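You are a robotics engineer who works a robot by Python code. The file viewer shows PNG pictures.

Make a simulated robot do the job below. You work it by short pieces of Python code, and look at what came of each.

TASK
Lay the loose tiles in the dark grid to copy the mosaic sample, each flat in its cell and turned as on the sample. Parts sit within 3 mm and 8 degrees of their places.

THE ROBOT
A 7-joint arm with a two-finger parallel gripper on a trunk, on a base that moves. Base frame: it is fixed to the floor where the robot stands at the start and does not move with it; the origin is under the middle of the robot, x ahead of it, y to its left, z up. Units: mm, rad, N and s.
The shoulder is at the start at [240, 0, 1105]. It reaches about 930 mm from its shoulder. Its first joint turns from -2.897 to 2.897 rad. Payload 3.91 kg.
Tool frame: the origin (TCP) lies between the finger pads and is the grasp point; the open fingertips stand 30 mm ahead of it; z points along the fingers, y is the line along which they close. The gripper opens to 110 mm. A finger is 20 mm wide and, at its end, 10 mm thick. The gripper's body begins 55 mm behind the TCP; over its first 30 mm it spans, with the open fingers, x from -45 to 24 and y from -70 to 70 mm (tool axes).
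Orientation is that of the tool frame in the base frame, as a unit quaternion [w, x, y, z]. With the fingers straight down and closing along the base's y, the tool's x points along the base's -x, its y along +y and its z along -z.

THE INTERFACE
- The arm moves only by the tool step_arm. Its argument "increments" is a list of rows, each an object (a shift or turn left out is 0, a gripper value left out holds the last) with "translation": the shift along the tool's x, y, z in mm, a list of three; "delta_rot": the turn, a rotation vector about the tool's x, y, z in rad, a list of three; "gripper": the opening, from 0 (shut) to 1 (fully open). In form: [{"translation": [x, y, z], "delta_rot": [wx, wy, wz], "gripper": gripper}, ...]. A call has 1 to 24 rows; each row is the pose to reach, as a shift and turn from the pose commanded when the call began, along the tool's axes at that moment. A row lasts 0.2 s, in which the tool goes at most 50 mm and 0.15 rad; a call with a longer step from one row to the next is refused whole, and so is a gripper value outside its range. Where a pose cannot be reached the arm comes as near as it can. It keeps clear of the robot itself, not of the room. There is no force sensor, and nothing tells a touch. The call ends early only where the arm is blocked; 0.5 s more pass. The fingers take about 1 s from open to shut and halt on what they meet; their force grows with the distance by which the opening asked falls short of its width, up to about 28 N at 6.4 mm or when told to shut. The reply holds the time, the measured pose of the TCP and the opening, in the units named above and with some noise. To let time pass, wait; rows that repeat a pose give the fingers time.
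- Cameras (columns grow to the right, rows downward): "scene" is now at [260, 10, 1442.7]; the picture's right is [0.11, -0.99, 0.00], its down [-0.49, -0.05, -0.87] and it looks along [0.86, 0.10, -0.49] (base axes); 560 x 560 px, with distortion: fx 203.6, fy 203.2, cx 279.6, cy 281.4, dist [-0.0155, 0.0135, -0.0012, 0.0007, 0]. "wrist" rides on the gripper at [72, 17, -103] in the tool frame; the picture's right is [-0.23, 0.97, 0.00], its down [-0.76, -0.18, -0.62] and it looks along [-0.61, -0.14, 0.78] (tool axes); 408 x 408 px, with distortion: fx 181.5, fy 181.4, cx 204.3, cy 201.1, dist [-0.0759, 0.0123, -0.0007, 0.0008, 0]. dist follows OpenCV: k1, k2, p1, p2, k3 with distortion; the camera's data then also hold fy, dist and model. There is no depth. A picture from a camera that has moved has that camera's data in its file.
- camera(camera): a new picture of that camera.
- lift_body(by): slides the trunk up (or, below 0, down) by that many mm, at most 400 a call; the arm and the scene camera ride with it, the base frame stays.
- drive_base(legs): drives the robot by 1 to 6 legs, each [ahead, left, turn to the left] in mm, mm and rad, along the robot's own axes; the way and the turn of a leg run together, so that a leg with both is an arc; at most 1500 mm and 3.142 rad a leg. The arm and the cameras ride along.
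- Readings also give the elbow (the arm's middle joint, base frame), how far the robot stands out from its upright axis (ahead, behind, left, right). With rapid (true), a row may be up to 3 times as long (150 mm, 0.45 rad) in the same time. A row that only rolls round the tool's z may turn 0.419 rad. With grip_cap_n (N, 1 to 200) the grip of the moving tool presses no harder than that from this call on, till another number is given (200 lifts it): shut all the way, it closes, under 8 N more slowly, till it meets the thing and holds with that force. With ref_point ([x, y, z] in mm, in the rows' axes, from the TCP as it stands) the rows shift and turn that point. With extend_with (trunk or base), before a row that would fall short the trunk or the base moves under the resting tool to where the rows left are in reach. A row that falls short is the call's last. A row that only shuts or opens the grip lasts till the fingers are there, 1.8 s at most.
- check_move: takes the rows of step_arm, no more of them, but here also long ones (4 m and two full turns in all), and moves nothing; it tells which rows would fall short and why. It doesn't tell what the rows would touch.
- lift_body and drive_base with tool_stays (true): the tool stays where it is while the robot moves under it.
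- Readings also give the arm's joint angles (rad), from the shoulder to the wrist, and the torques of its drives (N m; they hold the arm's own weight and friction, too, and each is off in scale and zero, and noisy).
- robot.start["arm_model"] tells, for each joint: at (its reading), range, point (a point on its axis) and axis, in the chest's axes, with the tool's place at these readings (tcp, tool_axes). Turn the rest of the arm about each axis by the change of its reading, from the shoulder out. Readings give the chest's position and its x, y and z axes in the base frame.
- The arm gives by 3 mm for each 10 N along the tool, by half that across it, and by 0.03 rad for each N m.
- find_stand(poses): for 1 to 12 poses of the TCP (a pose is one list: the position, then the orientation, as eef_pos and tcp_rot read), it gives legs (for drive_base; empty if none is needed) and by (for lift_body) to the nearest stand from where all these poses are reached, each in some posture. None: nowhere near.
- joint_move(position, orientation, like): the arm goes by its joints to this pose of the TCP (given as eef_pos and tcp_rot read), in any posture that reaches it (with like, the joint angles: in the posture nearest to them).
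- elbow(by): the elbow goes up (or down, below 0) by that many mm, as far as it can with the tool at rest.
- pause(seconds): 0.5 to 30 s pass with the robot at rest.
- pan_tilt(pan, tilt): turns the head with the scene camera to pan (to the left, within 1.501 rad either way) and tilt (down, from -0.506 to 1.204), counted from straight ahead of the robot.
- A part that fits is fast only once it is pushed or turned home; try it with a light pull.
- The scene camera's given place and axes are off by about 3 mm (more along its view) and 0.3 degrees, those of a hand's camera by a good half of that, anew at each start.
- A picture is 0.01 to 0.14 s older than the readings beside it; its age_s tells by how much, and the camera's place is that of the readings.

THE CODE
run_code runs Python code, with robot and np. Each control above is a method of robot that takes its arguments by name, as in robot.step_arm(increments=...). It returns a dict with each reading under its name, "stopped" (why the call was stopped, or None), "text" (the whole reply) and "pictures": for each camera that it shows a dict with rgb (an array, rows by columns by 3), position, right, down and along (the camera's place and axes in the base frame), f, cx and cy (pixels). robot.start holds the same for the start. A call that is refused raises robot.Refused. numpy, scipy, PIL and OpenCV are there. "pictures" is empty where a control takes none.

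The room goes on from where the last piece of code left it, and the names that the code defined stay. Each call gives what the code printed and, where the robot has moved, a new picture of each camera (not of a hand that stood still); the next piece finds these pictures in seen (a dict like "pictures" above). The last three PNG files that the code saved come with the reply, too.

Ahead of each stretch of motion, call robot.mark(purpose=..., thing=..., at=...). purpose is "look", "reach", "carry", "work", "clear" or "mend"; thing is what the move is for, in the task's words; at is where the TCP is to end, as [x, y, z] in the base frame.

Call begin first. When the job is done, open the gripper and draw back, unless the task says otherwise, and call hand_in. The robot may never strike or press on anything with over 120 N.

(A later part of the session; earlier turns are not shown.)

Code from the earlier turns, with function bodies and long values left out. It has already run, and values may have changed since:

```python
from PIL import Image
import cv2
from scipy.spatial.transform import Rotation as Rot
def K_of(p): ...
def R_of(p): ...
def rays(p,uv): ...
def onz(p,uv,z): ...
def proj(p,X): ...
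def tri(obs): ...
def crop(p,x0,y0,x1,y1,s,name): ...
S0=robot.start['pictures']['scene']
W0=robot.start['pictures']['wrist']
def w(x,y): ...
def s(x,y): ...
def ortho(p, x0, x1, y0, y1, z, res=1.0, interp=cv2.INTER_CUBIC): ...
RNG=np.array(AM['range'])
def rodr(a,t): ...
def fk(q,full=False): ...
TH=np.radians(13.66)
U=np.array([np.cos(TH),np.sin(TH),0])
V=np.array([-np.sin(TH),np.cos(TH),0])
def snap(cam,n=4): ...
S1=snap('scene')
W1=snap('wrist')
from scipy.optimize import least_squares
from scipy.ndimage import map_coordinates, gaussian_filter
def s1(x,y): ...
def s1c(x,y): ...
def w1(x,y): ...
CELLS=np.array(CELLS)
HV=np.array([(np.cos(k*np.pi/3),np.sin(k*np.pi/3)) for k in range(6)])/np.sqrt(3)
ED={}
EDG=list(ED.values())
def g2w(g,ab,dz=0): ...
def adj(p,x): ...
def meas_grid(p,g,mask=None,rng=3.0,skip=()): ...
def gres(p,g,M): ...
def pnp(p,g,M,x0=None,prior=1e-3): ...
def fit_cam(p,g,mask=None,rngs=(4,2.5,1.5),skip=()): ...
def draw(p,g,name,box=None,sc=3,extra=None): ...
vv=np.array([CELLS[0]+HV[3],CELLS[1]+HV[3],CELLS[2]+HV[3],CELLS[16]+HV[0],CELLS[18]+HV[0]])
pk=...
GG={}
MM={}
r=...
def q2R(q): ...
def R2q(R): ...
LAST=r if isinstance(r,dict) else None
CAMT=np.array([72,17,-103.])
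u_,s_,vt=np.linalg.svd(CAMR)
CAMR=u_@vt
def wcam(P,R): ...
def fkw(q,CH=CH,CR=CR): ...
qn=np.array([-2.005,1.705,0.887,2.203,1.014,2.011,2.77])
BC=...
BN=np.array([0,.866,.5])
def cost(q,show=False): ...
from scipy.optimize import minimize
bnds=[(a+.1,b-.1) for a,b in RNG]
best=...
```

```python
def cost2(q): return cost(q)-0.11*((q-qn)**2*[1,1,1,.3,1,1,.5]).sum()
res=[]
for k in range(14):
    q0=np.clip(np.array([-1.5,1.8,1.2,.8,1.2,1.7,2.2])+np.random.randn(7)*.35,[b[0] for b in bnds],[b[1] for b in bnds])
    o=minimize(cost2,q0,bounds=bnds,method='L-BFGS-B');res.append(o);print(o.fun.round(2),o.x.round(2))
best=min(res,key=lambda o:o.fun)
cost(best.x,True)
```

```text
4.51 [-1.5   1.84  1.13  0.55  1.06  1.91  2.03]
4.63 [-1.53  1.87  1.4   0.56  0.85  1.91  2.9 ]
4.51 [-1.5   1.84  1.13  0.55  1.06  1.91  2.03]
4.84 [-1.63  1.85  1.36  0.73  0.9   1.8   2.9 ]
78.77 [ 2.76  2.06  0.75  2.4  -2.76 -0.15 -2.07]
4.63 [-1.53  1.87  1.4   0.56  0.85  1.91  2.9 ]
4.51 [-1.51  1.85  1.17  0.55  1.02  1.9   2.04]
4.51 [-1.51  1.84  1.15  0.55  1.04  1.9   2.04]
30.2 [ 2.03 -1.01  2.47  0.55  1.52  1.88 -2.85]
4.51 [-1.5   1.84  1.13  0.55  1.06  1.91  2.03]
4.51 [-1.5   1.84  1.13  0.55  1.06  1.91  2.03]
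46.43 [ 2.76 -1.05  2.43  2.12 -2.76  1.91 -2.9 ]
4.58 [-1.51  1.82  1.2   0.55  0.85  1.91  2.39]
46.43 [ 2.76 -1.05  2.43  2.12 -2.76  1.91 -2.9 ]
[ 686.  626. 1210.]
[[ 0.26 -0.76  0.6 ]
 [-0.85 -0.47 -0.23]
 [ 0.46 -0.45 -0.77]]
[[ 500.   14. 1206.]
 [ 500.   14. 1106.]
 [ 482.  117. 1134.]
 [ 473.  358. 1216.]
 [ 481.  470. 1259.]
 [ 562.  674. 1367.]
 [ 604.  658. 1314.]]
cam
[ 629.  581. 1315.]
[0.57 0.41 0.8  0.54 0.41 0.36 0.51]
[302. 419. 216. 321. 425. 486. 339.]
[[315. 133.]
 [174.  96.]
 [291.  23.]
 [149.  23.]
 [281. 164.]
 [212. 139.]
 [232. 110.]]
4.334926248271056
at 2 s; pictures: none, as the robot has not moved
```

```python
from scipy.spatial.transform import Slerp
qL=best.x
CMD={'P':np.array([619.9,295.3,1141.6]),'R':q2R([0,-0.1195,0.9928,0]),'g':1.0}
def rows_from(poses,base=None):
    b=base or CMD;out=[]
    for P,R,g in poses:
        row={'translation':[float(v) for v in b['R'].T@(P-b['P'])],'delta_rot':[float(v) for v in Rot.from_matrix(b['R'].T@R).as_rotvec()]}
        if g is not None: row['gripper']=float(g)
        out.append(row)
    return out
LOG=[]
def go(poses,**kw):
    global LAST
    r=robot.step_arm(increments=rows_from(poses),**kw)
    CMD['P'],CMD['R']=np.array(poses[-1][0],float),poses[-1][1]
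    for P,R,g in poses:
        if g is not None: CMD['g']=g
    LAST=r
    e=np.array(r['eef_pos'])-CMD['P'];er=Rot.from_matrix(q2R(r['tcp_rot'])@CMD['R'].T).as_rotvec()
    print('t',r['time_s'],'pos',r['eef_pos'],'err',e.round(1),np.degrees(er).round(2),'gap',r['finger_gap'],'q',r['joint angles'],'stopped',r['stopped'])
    LOG.append({k:v for k,v in r.items() if k!='pictures'})
    return r
PL,RL,_=fkw(qL)
N=12
ts=np.linspace(0,1,N+1)[1:];ss=0.6*ts+0.4*(ts*ts*(3-2*ts))
sl=Slerp([0,1],Rot.from_matrix([CMD['R'],RL]))
path=[]
for s_ in ss:
    P=CMD['P']+(PL-CMD['P'])*s_+np.array([-35,0,50])*np.sin(np.pi*s_)
    path.append((P,sl(s_).as_matrix(),max(0.64,1-s_*0.9)))
# easel sample points
EP=np.array([[x,480+150*t,1143-258*t] for x in np.linspace(630,940,12) for t in np.linspace(0,1,12)])
def hand_pts(P,R,g):
    L=[[x,sy*(g*55+d),z] for x in(-10,10) for sy in(-1,1) for d in(0,12) for z in (30,0,-30)]+[[x,y,z] for x in(-45,24) for y in(-70,0,70) for z in(-55,-85)]+[[95,17,-100],[72,17,-80]]
    return P+np.array(L)@R.T
pv=(CMD['P'],CMD['R'])
for P,R,g in path:
    print(P.round(),round(np.linalg.norm(P-pv[0])),Rot.from_matrix(pv[1].T@R).magnitude().round(2),np.linalg.norm(hand_pts(P,R,g)[:,None]-EP,axis=2).min().round());pv=(P,R)
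print(robot.check_move(increments=rows_from(path))['text'])
```

```text
Traceback (most recent call last):
  File "code12", line 39, in <module>
    print(P.round(),round(np.linalg.norm(P-pv[0])),Rot.from_matrix(pv[1].T@R).magnitude().round(2),np.linalg.norm(hand_pts(P,R,g)[:,None]-EP,axis=2).min().round());pv=(P,R)
                                                   ^^^^^^^^^^^^^^^^^^^^^^^^^^^^^^^^^^^^^^^^^^^^
AttributeError: 'float' object has no attribute 'round'
at 2 s; pictures: none, as the robot has not moved
```

```python
def showpath(path,easel=True):
    pv=(CMD['P'],CMD['R'])
    for P,R,g in path:
        print(P.round(),round(np.linalg.norm(P-pv[0])),round(Rot.from_matrix(pv[1].T@R).magnitude(),3),g and round(g,2),np.linalg.norm(hand_pts(P,R,g or 1)[:,None]-EP,axis=2).min().round() if easel else '');pv=(P,R)
showpath(path)
print(robot.check_move(increments=rows_from(path))['text'])
```

```text
[ 617.  314. 1155.] 23 0.107 0.95 104.0
[ 615.  338. 1170.] 29 0.133 0.88 92.0
[ 612.  366. 1187.] 32 0.154 0.81 78.0
[ 611.  396. 1203.] 34 0.169 0.73 65.0
[ 613.  428. 1217.] 35 0.18 0.64 56.0
[ 618.  461. 1226.] 35 0.185 0.64 51.0
[ 626.  494. 1230.] 34 0.185 0.64 55.0
[ 637.  526. 1230.] 34 0.18 0.64 59.0
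[ 650.  556. 1227.] 33 0.169 0.64 67.0
[ 663.  583. 1221.] 31 0.154 0.64 83.0
[ 675.  607. 1215.] 27 0.133 0.64 96.0
[ 686.  626. 1210.] 22 0.107 0.64 109.0
every row is in reach
at 2 s; pictures: scene, wrist
```

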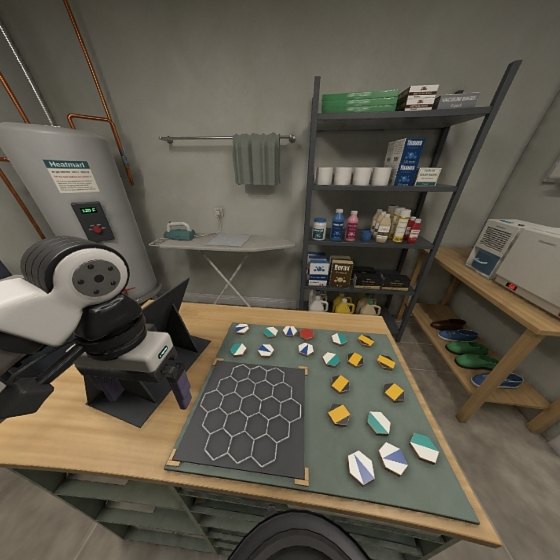

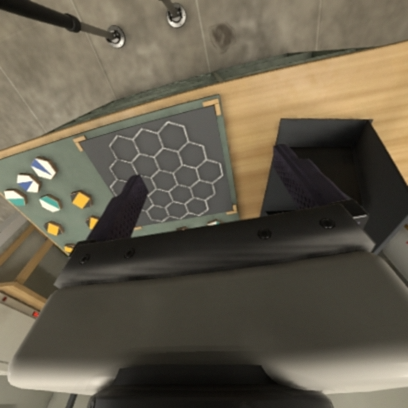

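```python
N=16
ts=np.linspace(0,1,N+1)[1:];ss=0.6*ts+0.4*(ts*ts*(3-2*ts))
path=[]
for s_ in ss:
    P=CMD['P']+(PL-CMD['P'])*s_+np.array([-45,0,60])*np.sin(np.pi*s_)
    path.append((P,sl(s_).as_matrix(),max(0.62,1-s_*0.9)))
c=robot.check_move(increments=rows_from(path))['text'];print(c)
assert 'every row' in c
robot.mark(purpose='look',thing='mosaic sample',at=[float(v) for v in PL])
r=go(path);print(r['text'])
W2=snap('wrist',6);S2=snap('scene',6)
crop(W2,110,0,350,200,5,'a.png')
```

```text
would fall short: row 3, 4, 5, 6, 7, 8 (row 3: the arm would meet the robot's body; short by 27.0 mm and 0.122 rad; another posture of the arm reaches the last pose; with extend_with the robot looks for a place from which the rows are in reach)
Traceback (most recent call last):
  File "code14", line 9, in <module>
    assert 'every row' in c
           ^^^^^^^^^^^^^^^^
AssertionError
at 2 s; pictures: scene, wrist
```

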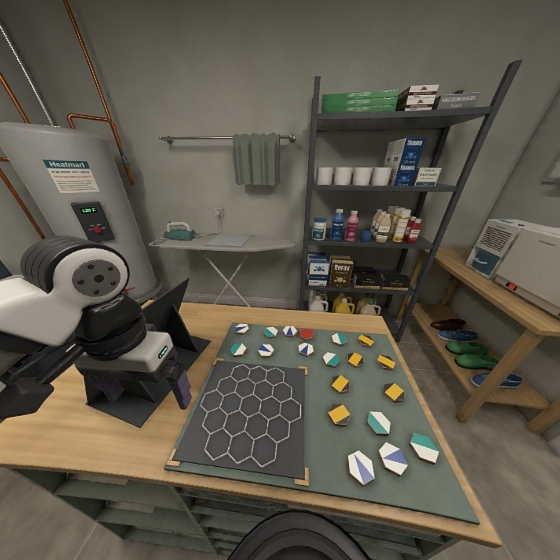

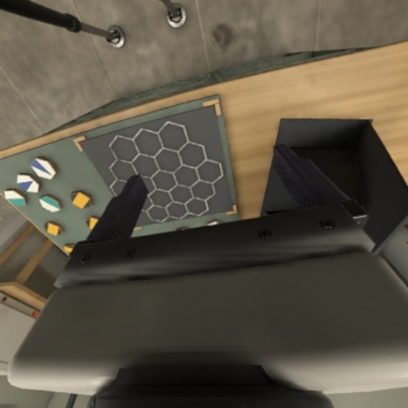

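```python
path=[]
for s_ in ss:
    P=CMD['P']+(PL-CMD['P'])*s_+np.array([-15,0,62])*np.sin(np.pi*s_)
    path.append((P,sl(s_).as_matrix(),max(0.62,1-s_*0.9)))
showpath(path)
c=robot.check_move(increments=rows_from(path))['text'];print(c)
if 'every row' in c:
    robot.mark(purpose='look',thing='mosaic sample',at=[float(v) for v in PL])
    r=go(path);print(r['text'])
    W2=snap('wrist',6);S2=snap('scene',6)
    crop(W2,110,0,350,200,5,'a.png')
```

```text
[ 621.  309. 1153.] 18 0.078 0.96 108.0
[ 622.  326. 1166.] 21 0.093 0.92 97.0
[ 623.  345. 1180.] 24 0.106 0.87 85.0
[ 625.  366. 1195.] 26 0.117 0.81 73.0
[ 627.  388. 1209.] 27 0.126 0.75 63.0
[ 630.  412. 1221.] 27 0.132 0.68 56.0
[ 633.  436. 1231.] 27 0.137 0.62 53.0
[ 638.  461. 1238.] 26 0.139 0.62 53.0
[ 643.  486. 1241.] 26 0.139 0.62 57.0
[ 649.  510. 1242.] 25 0.137 0.62 60.0
[ 656.  534. 1239.] 25 0.132 0.62 64.0
[ 662.  556. 1234.] 24 0.126 0.62 72.0
[ 669.  577. 1228.] 23 0.117 0.62 83.0
[ 675.  596. 1222.] 21 0.106 0.62 92.0
[ 681.  612. 1216.] 19 0.093 0.62 101.0
[ 686.  626. 1210.] 16 0.078 0.62 109.0
every row is in reach
t 6.0 pos [685.1, 626.2, 1209.9] err [-0.4 -0.2 -0.5] [-0.02  0.19 -0.3 ] gap 68.5 q [-1.522, 1.895, 1.335, 0.545, 0.866, 1.862, 2.073] stopped None
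time_s: 6.0
eef_pos: [685.1, 626.2, 1209.9]
tcp_rot: [-0.068, 0.789, -0.511, 0.334]
finger_gap: 68.5
joint angles: [-1.522, 1.895, 1.335, 0.545, 0.866, 1.862, 2.073]
joint torques: [-1.02, 22.17, -4.98, 0.07, -0.81, -0.24, -0.06]
elbow: [471.5, 352.5, 1228.0]
joints allow a turn about the tool's z of: [0.873, -2.618]
trunk travel left (down, up): [-620.0, 62.0]
robot x, y, heading: [267.2, -44.6, 0.241]
stands out: [619.0, 340.0, 687.0, 340.0]
chest position: [403.1, -9.6, 1106.3]
chest axes: [[0.9714, 0.2376, 0.0002], [-0.2376, 0.9714, 0.0001], [-0.0002, -0.0001, 1.0]]
head pan, tilt: [0.11, 0.517]
at 6 s; pictures: scene, wrist, a.png
```

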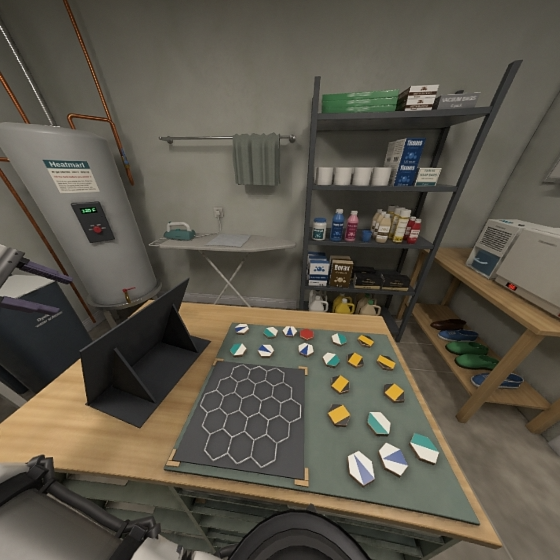

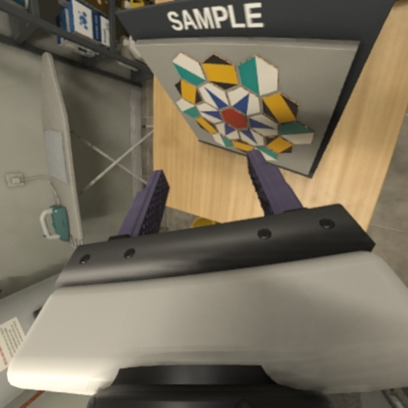

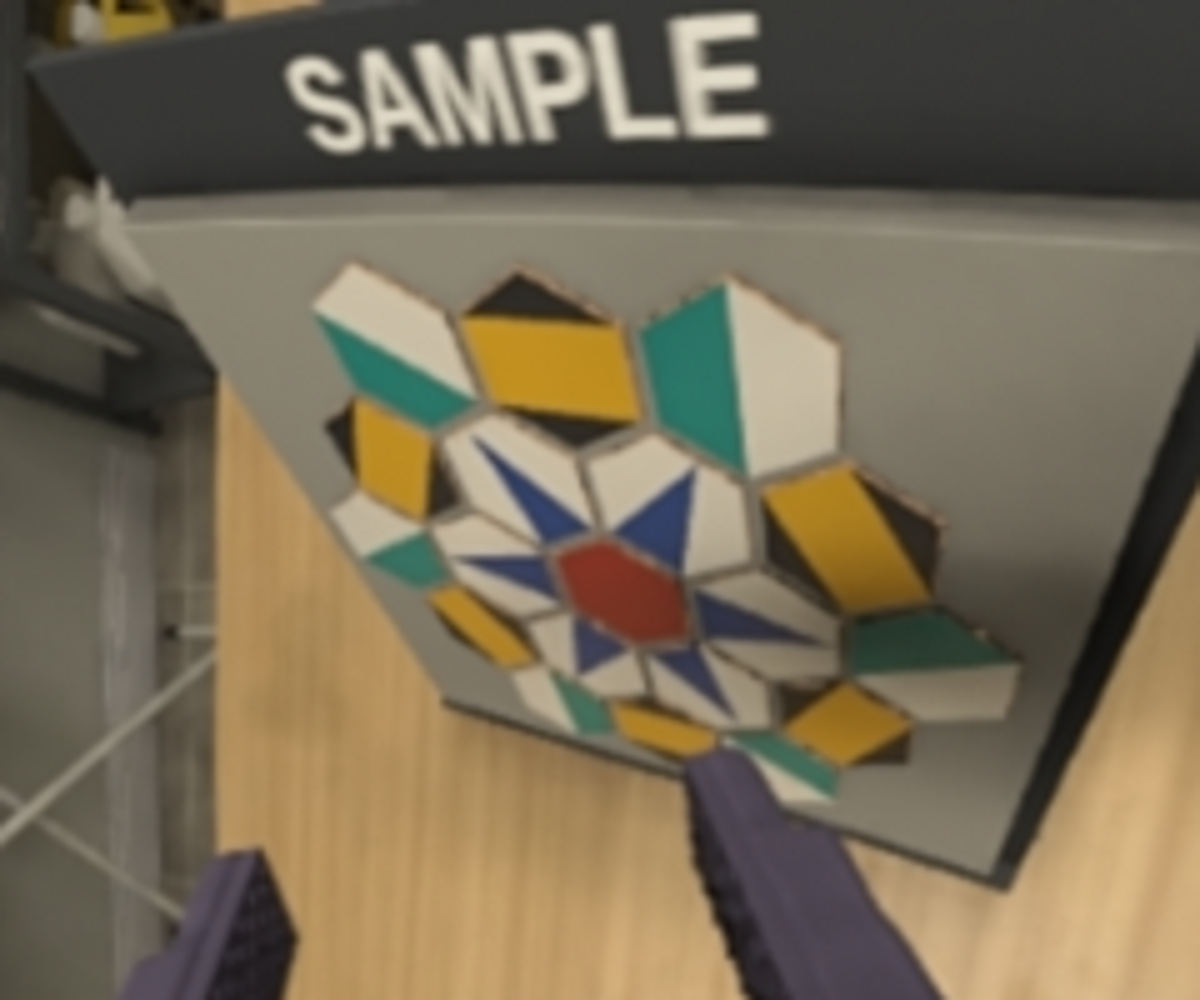

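```python
def w2(x,y): return (110+(x+.5)/5-.5,(y+.5)/5-.5)
# sample coords: a up, b left (as seen by a viewer in front of it)
k_=0.95
src=[CELLS[16]+HV[0]*k_,CELLS[17]+HV[0]*k_,CELLS[18]+HV[0]*k_,CELLS[11]+HV[5]*k_,CELLS[11]+HV[4]*k_,CELLS[7]+HV[1]*k_,CELLS[7]+HV[2]*k_,CELLS[2]+HV[4]*k_,CELLS[18]+HV[5]*k_,CELLS[16]+HV[1]*k_]
dst=[w2(*a) for a in [(355,262),(520,268),(728,275),(1020,665),(1008,718),(330,513),(362,558),(835,798),(840,345),(313,308)]]
n=cv2.undistortPoints(np.array(dst).reshape(-1,1,2),K_of(W2),W2['dist']).reshape(-1,2)
Hm,_=cv2.findHomography(np.array(src),n)
print((cv2.perspectiveTransform(np.array(src).reshape(-1,1,2),Hm).reshape(-1,2)-n).round(4)*181)
aa,bb=np.meshgrid(np.linspace(3.6,-3,990),np.linspace(3,-3,900),indexing='ij')
nn=cv2.perspectiveTransform(np.c_[aa.ravel(),bb.ravel()].reshape(-1,1,2),Hm).reshape(-1,2)
uv=proj(W2,W2['position']+np.c_[nn,np.ones(len(nn))]@R_of(W2).T).astype(np.float32)
SAMP=cv2.remap(W2['rgb'],uv[:,0].reshape(aa.shape),uv[:,1].reshape(aa.shape),cv2.INTER_CUBIC)
Image.fromarray(np.clip(SAMP*1.3,0,255).astype(np.uint8)).save('a.png')
def orthoUV(p,u0,u1,v0,v1,z,res=1.0):
    us=np.arange(u1,u0,-res); vs=np.arange(v1,v0,-res)
    A,B=np.meshgrid(us,vs,indexing='ij')
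    P=A.ravel()[:,None]*U+B.ravel()[:,None]*V+[0,0,z]
    uv=proj(p,P).astype(np.float32)
    c=(P-np.array(p['position']))@R_of(p)
    uv[(c[:,2]<5)|(np.hypot(c[:,0],c[:,1])>2.2*c[:,2])]=-10
    return cv2.remap(p['rgb'],uv[:,0].reshape(A.shape),uv[:,1].reshape(A.shape),cv2.INTER_CUBIC)
Image.fromarray(orthoUV(S2,630,1150,-450,190,898,0.5)).save('b.png')
```

```text
[[-0.181   0.1991]
 [-0.0905 -0.362 ]
 [-0.3077  0.1267]
 [ 0.5611 -0.724 ]
 [-0.8145 -0.    ]
 [ 0.1267 -0.6335]
 [ 0.181   0.1629]
 [ 0.0362  0.6878]
 [ 0.5249  0.3439]
 [-0.0362  0.2172]]
at 6 s; pictures: a.png, b.png
```

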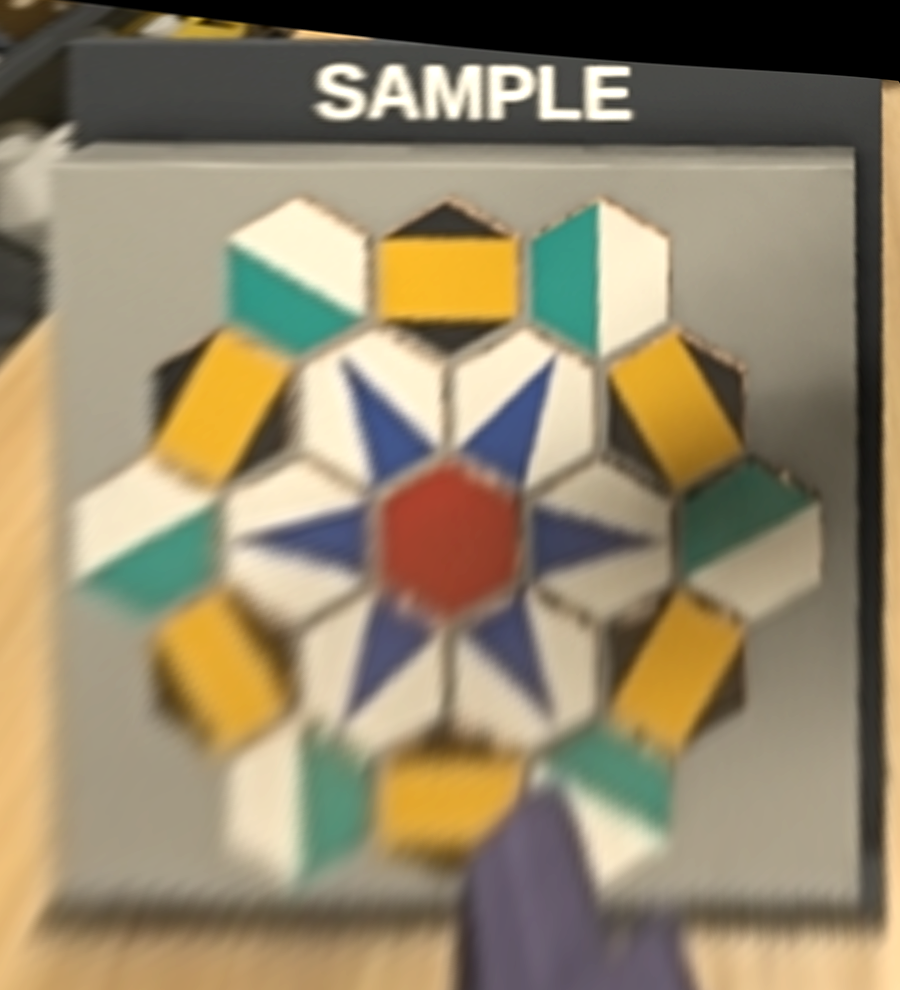

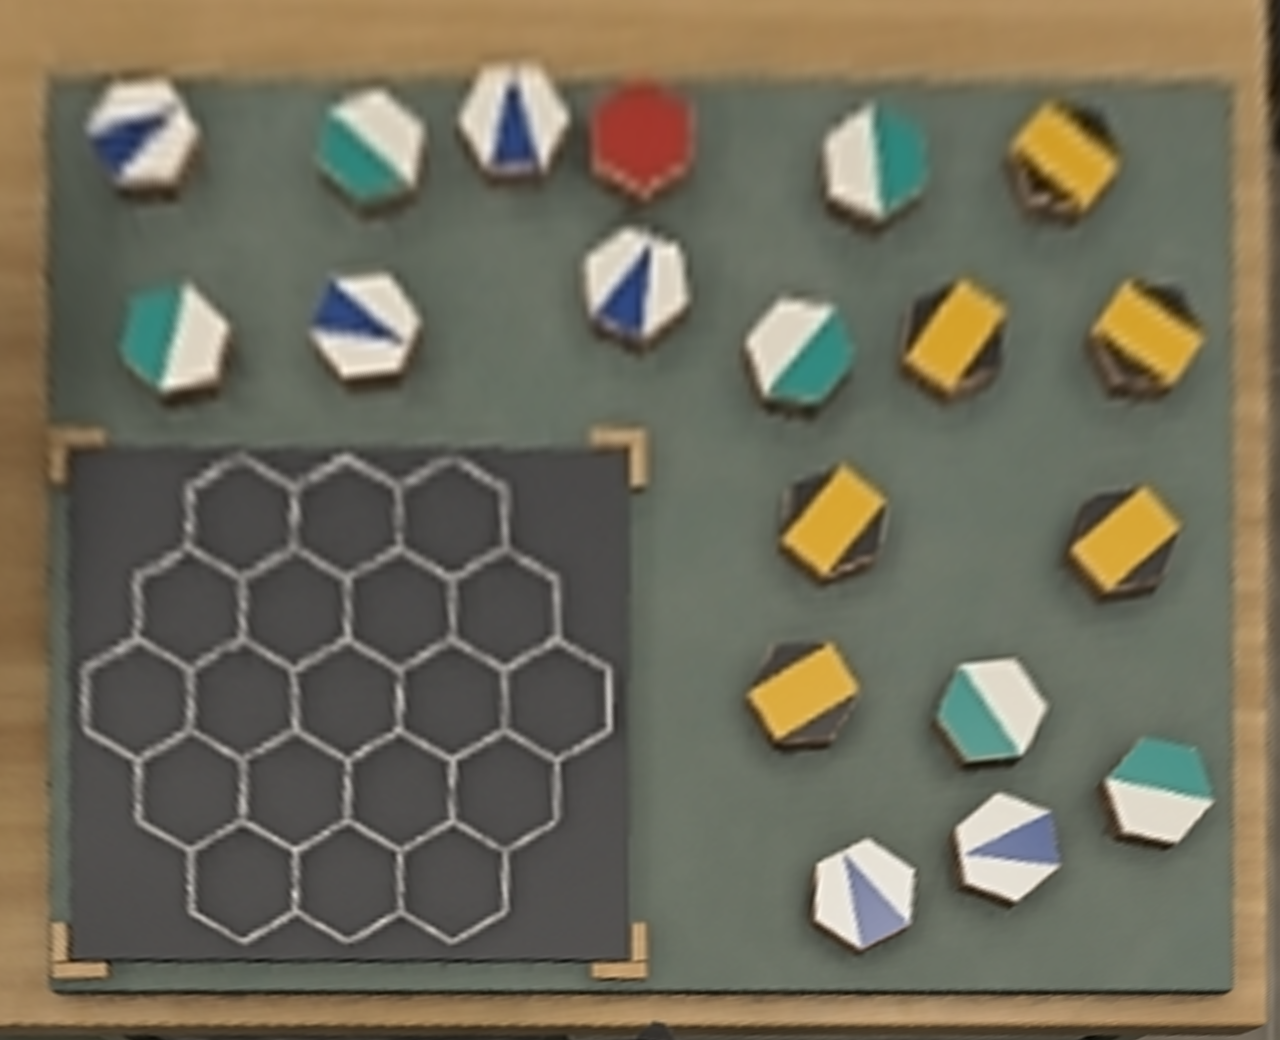

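```python
def gam(im,g=0.55): return (255*(im/255.)**g).astype(np.uint8)
ims=[]
for p,xs in ((W1,(112,262)),(W2,(135,232))):
    row=[np.array(Image.fromarray(gam(p['rgb'])[y:y+60,x:x+50]).resize((600,720),Image.BICUBIC)) for x,y in zip(xs,(162,138))]
    ims.append(np.hstack(row))
Image.fromarray(ims[0]).save('a.png');Image.fromarray(ims[1]).save('b.png')
crop(S2,295,320,405,410,11,'c.png')
```

```text
at 6 s; pictures: a.png, b.png, c.png
```

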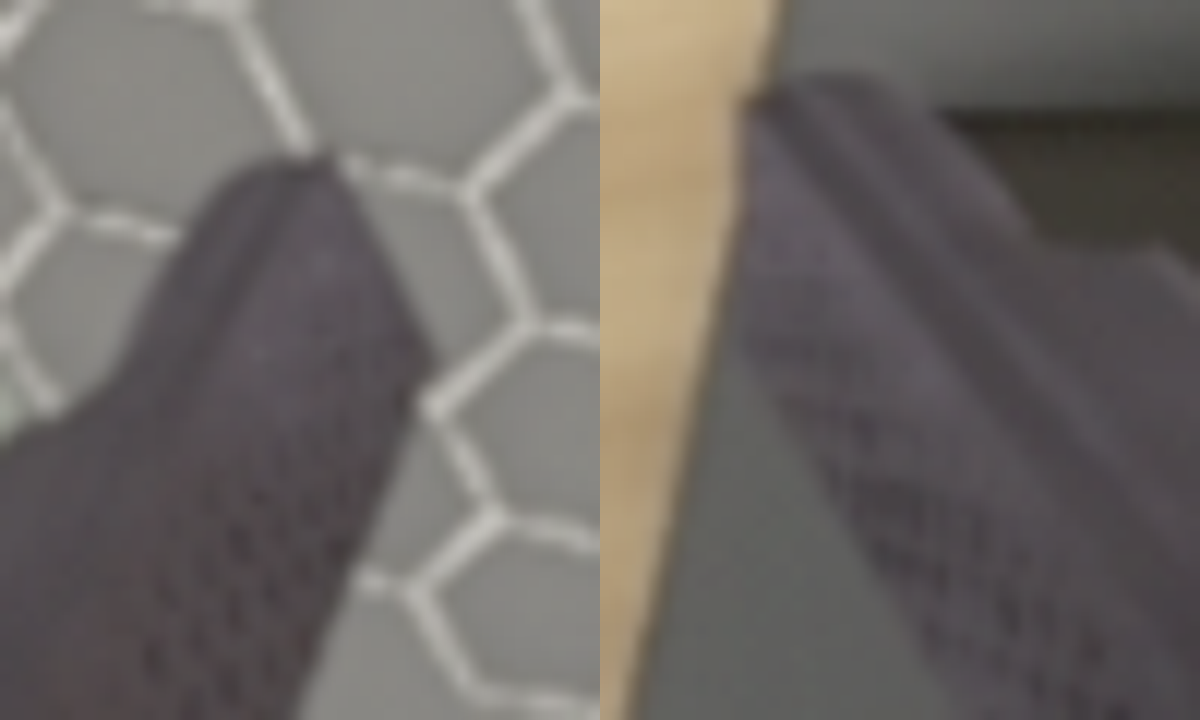

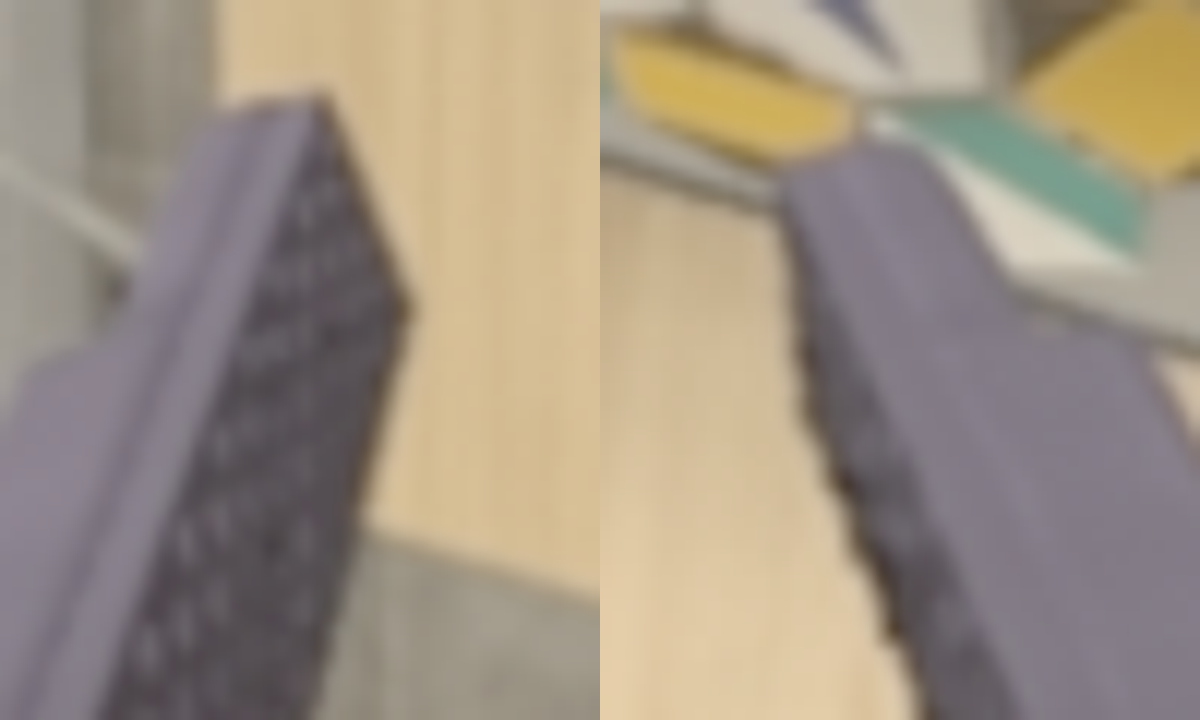

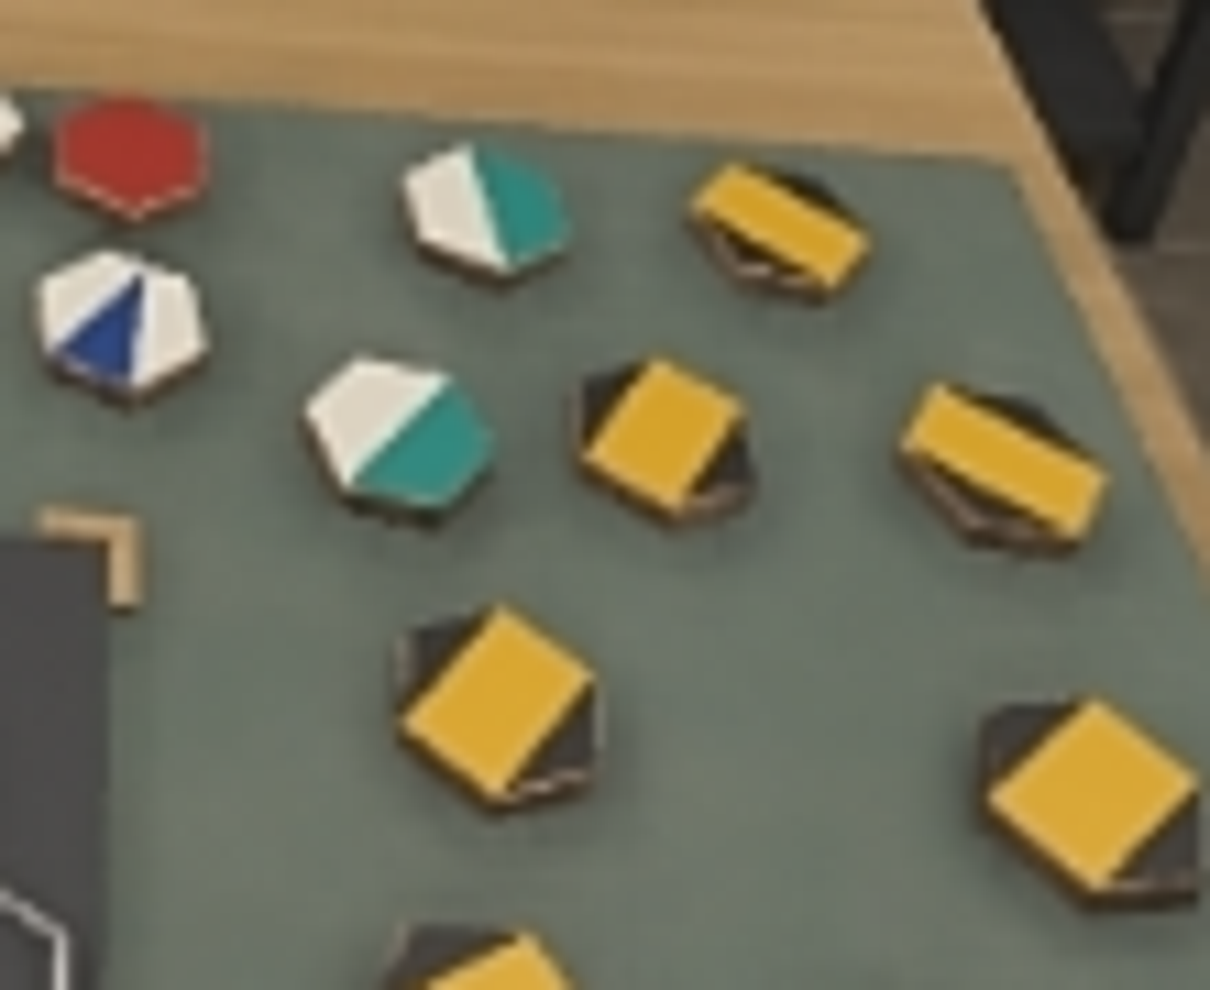

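```python
# tool-frame camera as the robot reports it
def tool_cam(p,r):
    Rt=q2R(r['tcp_rot']);return Rt.T@(p['position']-np.array(r['eef_pos'])),Rt.T@R_of(p)
for p,rr in ((W0,robot.start),(W2,LAST)):
    t,R=tool_cam(p,rr);print(t.round(2),R.T.round(4))
TC=wcam(np.zeros(3),np.eye(3))
def cz(x0,y0,x,y): return (x0+(x+.5)/12-.5,y0+(y+.5)/12-.5)
FO=[(cz(112,162,333,152),-55.05,1),(cz(112,162,437,358),-55.05,-1),(cz(262,138,140,95),55.05,1),(cz(262,138,122,345),55.05,-1),
    (cz(135,162,328,88),-34.25,1),(cz(135,162,412,305),-34.25,-1),(cz(232,138,180,172),34.25,1),(cz(232,138,198,405),34.25,-1)]
for uv,y,sx in FO:
    d=rays(TC,uv)[0];print(np.round(uv,1),proj(TC,[10*sx,y,30])[0].round(1),(CAMT+d*(y-17)/d[1]).round(1),(CAMT+d*133/d[2]).round(1))
```

```text
[  73.1   16.6 -102.1] [[-2.271e-01  9.739e-01  3.000e-04]
 [-7.615e-01 -1.773e-01 -6.234e-01]
 [-6.071e-01 -1.418e-01  7.819e-01]]
[  71.07   17.49 -102.69] [[-0.2262  0.9741 -0.0013]
 [-0.7603 -0.1774 -0.6248]
 [-0.6089 -0.1403  0.7808]]
[139.3 174.2] [138.1 174. ] [  8.8 -55.   31.7] [  9.6 -54.1  30. ]
[148.  191.4] [147.7 192.7] [ -9.6 -55.   31.5] [ -8.7 -54.3  30. ]
[273.2 145.5] [271.4 145.5] [11.9 55.  25.3] [ 9.7 56.4 30. ]
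[271.7 166.3] [271.6 168.2] [-8.1 55.  29.7] [-8.2 55.1 30. ]
[161.9 168.9] [161.  168.9] [  8.9 -34.2  32. ] [  9.8 -33.5  30. ]
[168.9 187. ] [169.2 188.3] [ -8.9 -34.2  30.6] [ -8.5 -34.   30. ]
[246.5 151.9] [244.3 151. ] [14.5 34.2 18.3] [ 8.9 35.9 30. ]
[248.  171.3] [246.6 173. ] [-2.8 34.2 20.5] [-8.6 35.6 30. ]
at 6 s; pictures: none, as the robot has not moved
```

```python
from scipy.special import erf
T0=[('blue',143,133,-58),('teal',372,143,135),('blue',515,120,0),('red',642,135,90),('teal',875,161,-88),('yellow',1065,155,48),('teal',176,338,78),('blue',366,326,-115),('blue',637,283,-18),('teal',799,350,-133),('yellow',954,336,-32),('yellow',1147,335,55),('yellow',833,520,-38),('yellow',1124,540,-50),('yellow',803,692,-60),('teal',992,711,120),('teal',1159,791,-10),('blue',1007,847,100),('blue',864,894,22)]
KIND=[t[0] for t in T0]
TP=np.array([np.r_[((1150-t[2]*.5)*U+(190-t[1]*.5)*V)[:2],TH+np.radians(t[3])] for t in T0])
HX=np.array([(np.cos(np.pi/6+k*np.pi/3),np.sin(np.pi/6+k*np.pi/3)) for k in range(6)])/np.cos(np.pi/6)
BLUE=[0.47,0.85]
def pat(kind):
    if kind=='blue': return np.array([[BLUE[1],0],[-1,BLUE[0]],[-1,-BLUE[0]]])
    if kind=='teal': return HX[[4,5,0,1]]
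    if kind=='yellow': return HX[[5,0,2,3]]
    return None
def l2w(t,L,z):
    c,s_=np.cos(t[2]),np.sin(t[2]);L=np.array(L,float).reshape(-1,2)
    return np.c_[t[0]+c*L[:,0]-s_*L[:,1],t[1]+s_*L[:,0]+c*L[:,1],np.full(len(L),z)]
def cover(poly,px,sig):
    e=np.roll(poly,-1,0)-poly;n=np.c_[-e[:,1],e[:,0]];n/=np.linalg.norm(n,axis=1)[:,None]+1e-9
    if ((poly.mean(0)-poly[0])@n[0])<0: n=-n
    d=((px[:,None,:]-poly)*n).sum(2)
    return 0.5+0.5*erf(d.min(1)/sig/1.4142)
def hull(P): return P[cv2.convexHull(P.astype(np.float32),returnPoints=False).ravel()]
def tile_px(p,t,z,A,th,marg=4,mask=None):
    o=hull(np.vstack([proj(p,l2w(t,HX*(A+marg),z)),proj(p,l2w(t,HX*(A+marg),z-th))]))
    m=np.zeros(p['rgb'].shape[:2],np.uint8);cv2.fillConvexPoly(m,np.int32(np.round(o)),1)
    if mask is not None: m[mask>0]=0
    yy,xx=np.nonzero(m);return np.c_[xx,yy].astype(float),p['rgb'][yy,xx].astype(float)
def tile_res(p,kind,t,z,A,th,px,col,sig=0.6,inset=0.6,ret=False):
    top=proj(p,l2w(t,HX*A,z));bot=proj(p,l2w(t,HX*A,z-th))
    cs=cover(hull(np.vstack([top,bot])),px,sig);ct=cover(top,px,sig);cg=cover(proj(p,l2w(t,HX*(A-inset),z)),px,sig)
    pc=px-px.mean(0)
    B=[1-cs,(1-cs)*pc[:,0]/20,(1-cs)*pc[:,1]/20,cs-ct,ct-cg]
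    pp=pat(kind)
    if pp is None: B+=[cg]
    else:
        cp=cover(proj(p,l2w(t,pp*(A-inset),z)),px,sig);B+=[cg-cp,cp]
    B=np.array(B).T
    c0=np.zeros((B.shape[1],3));c0[4]=[170,125,90];lam=np.full(B.shape[1],1e-3);lam[4]=3
    co=np.linalg.solve(B.T@B+np.diag(lam),B.T@col+lam[:,None]*c0)
    if ret: return co
    return (B@co-col).ravel()
def fit_tile(p,kind,t,z,A,th,free=False,mask=None,sig=0.6,its=2):
    x=np.r_[t,A,th]
    for it in range(its):
        px,col=tile_px(p,x[:3],z,x[3],x[4],4,mask)
        sg=sig*(1.6 if it==0 and its>1 else 1)
        if free: o=least_squares(lambda y:tile_res(p,kind,y[:3],z,y[3],y[4],px,col,sg),x,x_scale=[1,1,.04,1,1],loss='soft_l1',f_scale=10,diff_step=None);x=o.x
        else: o=least_squares(lambda y:tile_res(p,kind,y,z,A,th,px,col,sg),x[:3],x_scale=[1,1,.04],loss='soft_l1',f_scale=10);x[:3]=o.x
    return x,np.sqrt(np.mean(o.fun**2))
TS=[]
for i in range(19):
    x,e=fit_tile(S2,KIND[i],TP[i],900,24.5,7,True);TS.append(x);print(i,KIND[i],x[:2].round(1),np.degrees(x[2]).round(1),x[3:].round(1),e.round(1))
TS=np.array(TS)
ex=[l2w(TS[i],HX*TS[i,3],900) for i in range(19)]+[l2w(TS[i],pat(KIND[i])*TS[i,3],900) for i in range(19) if KIND[i]!='red']
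draw(S2,None,'a.png',(220,315,450,495),6,ex)
```

```text
0 blue [1024.1  370.5] -44.5 [24.9 10.7] 15.5
1 teal [1043.9  258.9] 151.5 [25.4 -5. ] 10.7
2 blue [1075.3  192.8] 15.0 [24.5  4.7] 13.2
3 red [1081.3  128.4] 104.9 [23.3  3.7] 7.6
4 teal [1095.3   11.5] -71.1 [ 25.3 -23. ] 8.6
5 yellow [1121.4  -79.7] 62.6 [24.3 12.3] 11.9
6 teal [927.2 331. ] 89.4 [25.2  8.9] 9.6
7 blue [956.  239.4] -100.0 [25.1  4.5] 13.5
8 blue [1010.4  114. ] -8.2 [25.3 -0.3] 14.7
9 teal [994.9  26.3] -116.5 [24.7 10. ] 9.6
10 yellow [1020.9  -47. ] -21.2 [24.6 10.4] 10.7
11 yellow [1044.4 -140.5] 68.7 [24.3 11.4] 11.3
12 yellow [916.9 -10. ] -25.5 [24.6  9.8] 11.0
13 yellow [ 942.2 -153.1] -35.3 [24.7  9.7] 9.2
14 yellow [830.4 -15.4] -45.1 [24.6  9.3] 9.7
15 teal [ 843.5 -108.4] 137.8 [24.7 10.1] 10.8
16 teal [ 824.9 -199.3] 2.2 [24.8  8.8] 8.3
17 blue [ 779.1 -132.2] 113.6 [24.6  7.1] 14.9
18 blue [739.7 -68.5] 40.3 [24.8  7.4] 13.6
at 6 s; pictures: a.png
```

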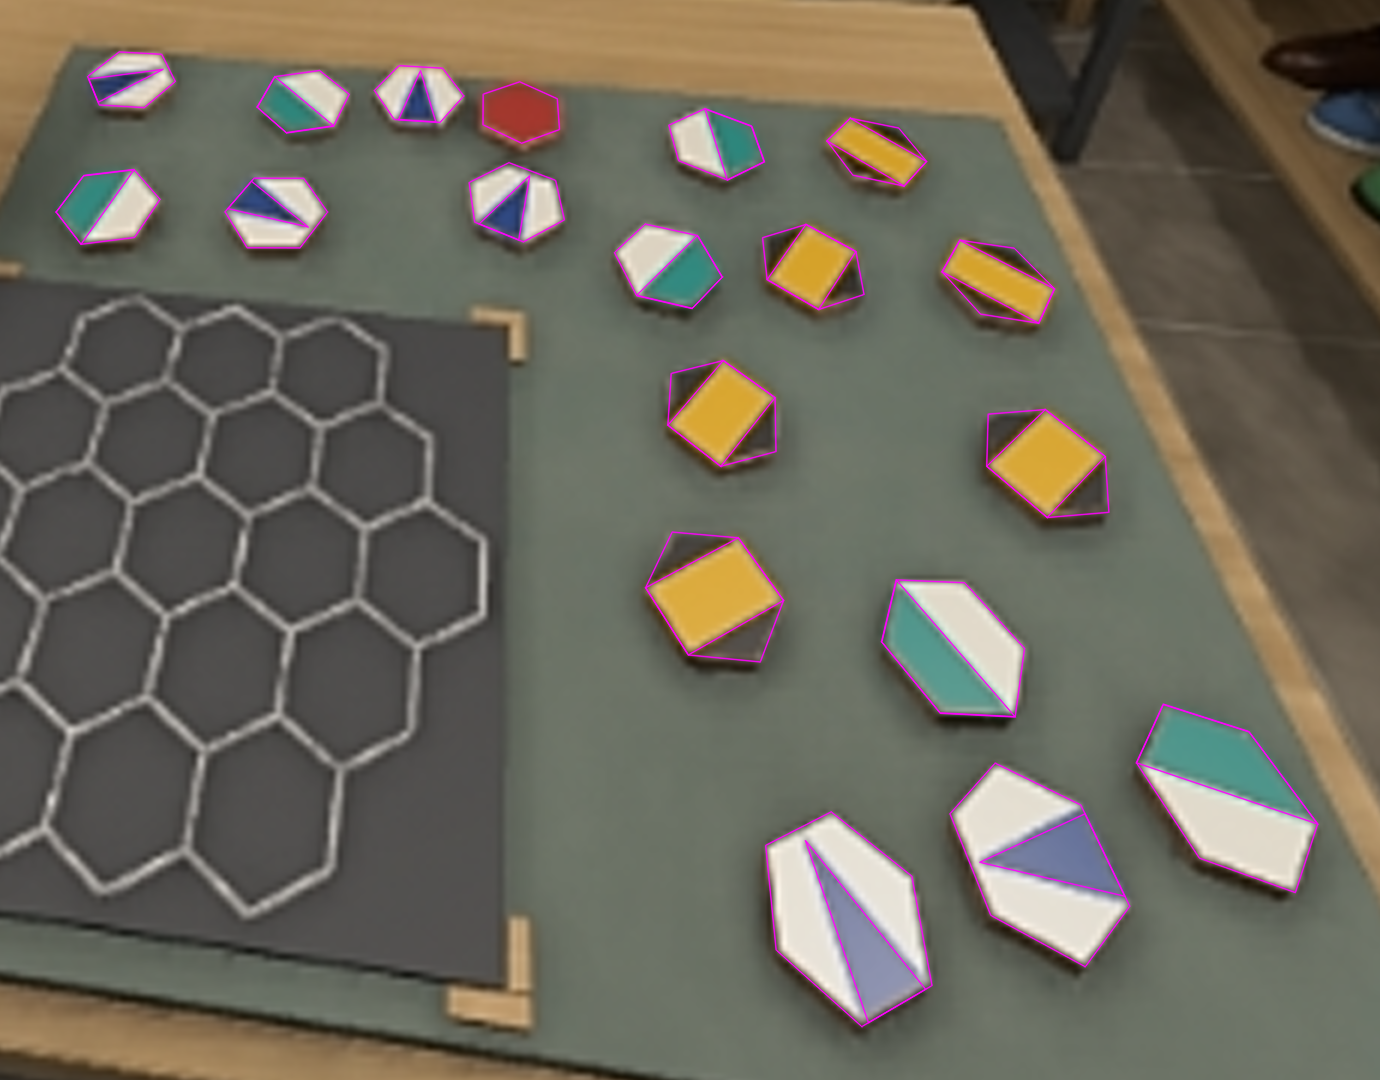

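```python
import functools,itertools,sys
sys.setrecursionlimit(10000)
CK=[];CA=[]
for c in CELLS:
    d=np.hypot(*c);a=np.arctan2(c[1],c[0])
    if d<.1: CK.append('red');CA.append(np.pi/2)
    elif d<1.1: CK.append('blue');CA.append(a)
    elif d<1.8: CK.append('yellow');CA.append(a+np.pi/2)
    else: CK.append('teal');CA.append(a+2*np.pi/3)
DIRS=[np.radians(30+60*k) for k in range(6)]
NB=[[next((j for j,c2 in enumerate(CELLS) if np.hypot(*(c+[np.cos(a),np.sin(a)]-c2))<.01),-1) for a in DIRS] for c in CELLS]
AXM=[[sum(1<<j for j in (NB[i][k],NB[i][k+3]) if j>=0) for k in range(3)] for i in range(19)]
FULL=(1<<19)-1
# f[m] = least number of enclosed placings from state m to the end
f=np.full(1<<19,99,np.int8);f[FULL]=0
ms=np.arange(1<<19);pc=np.array([bin(m).count('1') for m in range(1<<19)])
for n in range(18,-1,-1):
    mm=ms[pc==n];b=np.full(len(mm),99,np.int8)
    for i in range(19):
        ok=(mm>>i)&1==0
        free=((mm&AXM[i][0])==0)|((mm&AXM[i][1])==0)|((mm&AXM[i][2])==0)
        b=np.where(ok,np.minimum(b,f[mm|(1<<i)]+(~free)),b)
    f[mm]=b
FDP=f;print('least enclosed',f[0])
G=np.array([773,203,898,0.240,52.8])
SH=np.array([500,14.])
for i,c in enumerate(g2w(G,CELLS)): print(i,CK[i],round(np.degrees(CA[i])),c[:2].round(),np.linalg.norm(c[:2]-SH).round(),NB[i])
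for i in range(19): print(i,KIND[i],np.linalg.norm(TS[i,:2]-SH).round(),np.linalg.norm(TS[i,:2]-SH+90*U[:2]).round())
```

```text
least enclosed 2
0 teal 270 [672. 233.] 278.0 [3, -1, -1, -1, 1, 4]
1 yellow 270 [684. 181.] 249.0 [4, 0, -1, -1, 2, 5]
2 teal -30 [697. 130.] 228.0 [5, 1, -1, -1, -1, 6]
3 yellow 210 [710. 269.] 330.0 [7, -1, -1, 0, 4, 8]
4 blue 150 [722. 218.] 302.0 [8, 3, 0, 1, 5, 9]
5 blue -150 [735. 166.] 280.0 [9, 4, 1, 2, 6, 10]
6 yellow -30 [747. 115.] 267.0 [10, 5, 2, -1, -1, 11]
7 teal 210 [748. 306.] 383.0 [-1, -1, -1, 3, 8, 12]
8 blue 90 [760. 254.] 354.0 [12, 7, 3, 4, 9, 13]
9 red 90 [773. 203.] 332.0 [13, 8, 4, 5, 10, 14]
10 blue -90 [786. 152.] 317.0 [14, 9, 5, 6, 11, 15]
11 teal 30 [798. 100.] 310.0 [15, 10, 6, -1, -1, -1]
12 yellow 150 [799. 291.] 407.0 [-1, -1, 7, 8, 13, 16]
13 blue 30 [811. 240.] 384.0 [16, 12, 8, 9, 14, 17]
14 blue -30 [824. 188.] 368.0 [17, 13, 9, 10, 15, 18]
15 yellow 30 [836. 137.] 358.0 [18, 14, 10, 11, -1, -1]
16 teal 150 [849. 276.] 437.0 [-1, -1, 12, 13, 17, -1]
17 yellow 90 [862. 225.] 419.0 [-1, 16, 13, 14, 18, -1]
18 teal 90 [874. 173.] 407.0 [-1, 17, 14, 15, -1, -1]
0 blue 634.0 719.0
1 teal 597.0 685.0
2 blue 602.0 692.0
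3 red 592.0 682.0
4 teal 595.0 683.0
5 yellow 628.0 712.0
6 teal 532.0 616.0
7 blue 509.0 597.0
8 blue 520.0 610.0
9 teal 495.0 583.0
10 yellow 524.0 610.0
11 yellow 566.0 646.0
12 yellow 418.0 504.0
13 yellow 473.0 549.0
14 yellow 332.0 418.0
15 teal 365.0 443.0
16 teal 389.0 455.0
17 blue 315.0 387.0
18 blue 253.0 333.0
at 6 s; pictures: none, as the robot has not moved
```

```python
import time, math, random
CXY=g2w(G,CELLS)[:,:2]
SYM={'blue':360,'teal':360,'yellow':180,'red':60}
def poly_dist(A,B):
    def pd(P,Q):
        e=np.roll(Q,-1,0)-Q;t=np.clip(((P[:,None]-Q)*e).sum(2)/(e*e).sum(1),0,1)
        return np.linalg.norm(P[:,None]-Q-t[...,None]*e,axis=2).min()
    ins=any(cv2.pointPolygonTest(B.astype(np.float32),(float(a[0]),float(a[1])),False)>=0 for a in A) or any(cv2.pointPolygonTest(A.astype(np.float32),(float(a[0]),float(a[1])),False)>=0 for a in B)
    return 0 if ins else min(pd(A,B),pd(B,A))
def fingers(t,k,W=62):
    tt=[t[0],t[1],t[2]+k*np.pi/3]
    return [l2w(tt,[[sg*W/2,-10],[sg*(W/2+10),-10],[sg*(W/2+10),10],[sg*W/2,10]],0)[:,:2] for sg in(-1,1)]
BLK=[[0]*3 for i in range(19)]
for i in range(19):
    for k in range(3):
        for j in range(19):
            if j!=i and np.linalg.norm(TS[i,:2]-TS[j,:2])<110:
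                d=min(poly_dist(F,l2w(TS[j],HX*25,0)[:,:2]) for F in fingers(TS[i],k))
                if d<7: BLK[i][k]|=1<<j;print('tile',i,'axis',k,'near',j,round(d,1))
def psirange(xy,sh):
    d=xy-sh;D=np.linalg.norm(d);h=np.degrees(np.arctan2(d[1],d[0]));ha=np.degrees(np.arccos(min(D/725,1)))
    return (h-0.55*ha-158,h-ha+158)
SHB=SH-80*U[:2]
RT=[psirange(TS[i,:2],SH) for i in range(19)];RC=[psirange(CXY[i],SH) for i in range(19)]
GY=np.degrees(G[3])
OPT={}
for i in range(19):
    for c in range(19):
        if KIND[i]!=CK[c]: continue
        L=[];dl=GY+np.degrees(CA[c]-TS[i,2]);sy=SYM[KIND[i]]
        for k in range(-5,4):
            pp=GY+60*k
            if not RC[c][0]<pp<RC[c][1]: continue
            for m in range(-8,9):
                pg=pp-dl+m*sy
                if RT[i][0]<pg<RT[i][1] and abs(pp-pg)<=185:
                    L.append((pg,pp,(k-2)%3,int(round((pg-90-np.degrees(TS[i,2]))/60))%3))
        OPT[i,c]=L
DT=np.linalg.norm(TS[:,None,:2]-CXY,axis=2).tolist()
NEARC={0,1,2,4,5,6};FART={0,1,2,3,4,5}
def mv(d,a): return max(d/42+2,a/8.0)+a/30
def evalplan(order,til,ret=False):
    m=0;left=FULL;st=[(0,-100.,None)];pen=0;pc_=None;farleft=6;encl=[]
    for n,c in enumerate(order):
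        i=til[c];left&=~(1<<i)
        if farleft and (c in NEARC or i in(17,18,14)): pen+=60
        if i in FART: farleft-=1
        fr=[(m&AXM[c][k])==0 for k in range(3)]
        if not any(fr): pen+=150+(18-n)*1.5;fr=[1,1,1];encl.append(c)
        d0=DT[i][pc_] if pc_ is not None else math.hypot(TS[i,0]-685,TS[i,1]-626);d1=DT[i][c]
        ns=[]
        for o in OPT[i,c]:
            pg,pp,k,kl=o
            if not fr[k] or BLK[i][kl]&left: continue
            b=min(st,key=lambda s_:s_[0]+mv(d0,abs(pg-s_[1])))
            ns.append((b[0]+mv(d0,abs(pg-b[1]))+mv(d1,abs(pp-pg)),pp,(b,i,c,o)))
        if not ns: pen+=200;b=min(st,key=lambda s_:s_[0]);ns=[(b[0]+40,-50,(b,i,c,None))]
        st=ns;m|=1<<c;pc_=c
    b=min(st,key=lambda s_:s_[0])
    if ret:
        out=[];s_=b
        while s_[2]: out.append(s_[2][1:]);s_=s_[2][0]
        return b[0],pen,out[::-1],encl
    return b[0]+pen
def rand_order():
    for tr in range(2000):
        m=0;o=[];need={'blue':2,'teal':2,'red':1,'yellow':1}
        while len(o)<19:
            cand=[c for c in range(19) if not m>>c&1 and FDP[m|1<<c]+all(m&a for a in AXM[c])==FDP[m] and not(c in NEARC and max(need.values())>0)]
            if not cand: break
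            c=random.choice(cand);o.append(c);m|=1<<c;need[CK[c]]-=1
        if len(o)==19: return o
def anneal(T,o=None,til=None,t0=12):
    if o is None:
        o=rand_order();til={}
        for kd in SYM:
            ts_=[i for i in range(19) if KIND[i]==kd]
            for c,i in zip([c for c in o if CK[c]==kd],ts_): til[c]=i
    cur=evalplan(o,til);best=(cur,o[:],dict(til));t1=time.time()
    while time.time()-t1<T:
        tp=t0*(1-(time.time()-t1)/T)**2+.3;o2=o[:];t2=dict(til);u=random.random()
        if u<.45: c=o2.pop(random.randrange(19));o2.insert(random.randrange(19),c)
        else:
            a,b=random.sample(range(19),2)
            if CK[a]==CK[b] and u<.9:
                t2[a],t2[b]=t2[b],t2[a]
                if u<.55: ia,ib=o2.index(a),o2.index(b);o2[ia],o2[ib]=b,a
            elif u>=.9: ia,ib=o2.index(a),o2.index(b);o2[ia],o2[ib]=b,a
            else: continue
        e=evalplan(o2,t2)
        if e<cur or random.random()<math.exp((cur-e)/tp):
            o,til,cur=o2,t2,e
            if e<best[0]: best=(e,o[:],dict(til))
    return best
print(rand_order())
RES=[anneal(6) for k in range(6)];print([round(b[0]) for b in RES])
```

```text
tile 2 axis 1 near 3 0
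tile 2 axis 2 near 1 5.3
tile 2 axis 2 near 3 6.3
tile 3 axis 0 near 2 0
tile 3 axis 1 near 8 4.9
tile 8 axis 0 near 3 2.8
tile 15 axis 1 near 17 0
tile 17 axis 0 near 18 5.5
tile 17 axis 1 near 15 2.1
tile 17 axis 2 near 15 4.5
tile 18 axis 1 near 17 7.0
[9, 13, 8, 12, 10, 16, 18, 0, 5, 7, 6, 2, 3, 11, 15, 1, 17, 14, 4]
[761, 699, 695, 699, 701, 844]
at 6 s; pictures: none, as the robot has not moved
```

```python
RES+=[anneal(6) for k in range(5)]
RES.sort(key=lambda b:b[0])
RES+=[anneal(6,b[1][:],dict(b[2]),6) for b in RES[:3]]
RES.sort(key=lambda b:b[0]);print([round(b[0]) for b in RES])
e,pen,PLAN,encl=evalplan(RES[0][1],RES[0][2],True);print(e,pen,encl)
for i,c,o in PLAN: print('tile',i,KIND[i],'-> cell',c,'pick %.0f place %.0f'%o[:2],o[2:])
```

```text
[695, 695, 696, 699, 699, 699, 699, 699, 700, 701, 761, 840, 843, 844]
393.2909038174217 301.5 [10, 8]
tile 0 blue -> cell 14 pick -75 place -46 (0, 1)
tile 2 blue -> cell 13 pick -75 place -46 (0, 0)
tile 5 yellow -> cell 17 pick -27 place 14 (1, 0)
tile 3 red -> cell 9 pick 15 place 14 (1, 0)
tile 15 teal -> cell 18 pick -12 place -46 (0, 2)
tile 4 teal -> cell 7 pick -41 place -106 (2, 2)
tile 1 teal -> cell 16 pick -118 place -106 (2, 0)
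tile 7 blue -> cell 5 pick -70 place -106 (2, 2)
tile 17 blue -> cell 4 pick -96 place -46 (0, 1)
tile 10 yellow -> cell 15 pick 9 place 74 (2, 2)
tile 13 yellow -> cell 1 pick 55 place 14 (1, 0)
tile 12 yellow -> cell 12 pick -56 place -46 (0, 1)
tile 6 teal -> cell 11 pick -61 place -106 (2, 2)
tile 9 teal -> cell 0 pick -87 place -46 (0, 2)
tile 16 teal -> cell 2 pick -88 place -106 (2, 0)
tile 14 yellow -> cell 6 pick -75 place -46 (0, 1)
tile 11 yellow -> cell 3 pick -81 place -106 (2, 2)
tile 8 blue -> cell 10 pick -98 place -166 (1, 0)
tile 18 blue -> cell 8 pick -170 place -106 (2, 1)
at 6 s; pictures: none, as the robot has not moved
```

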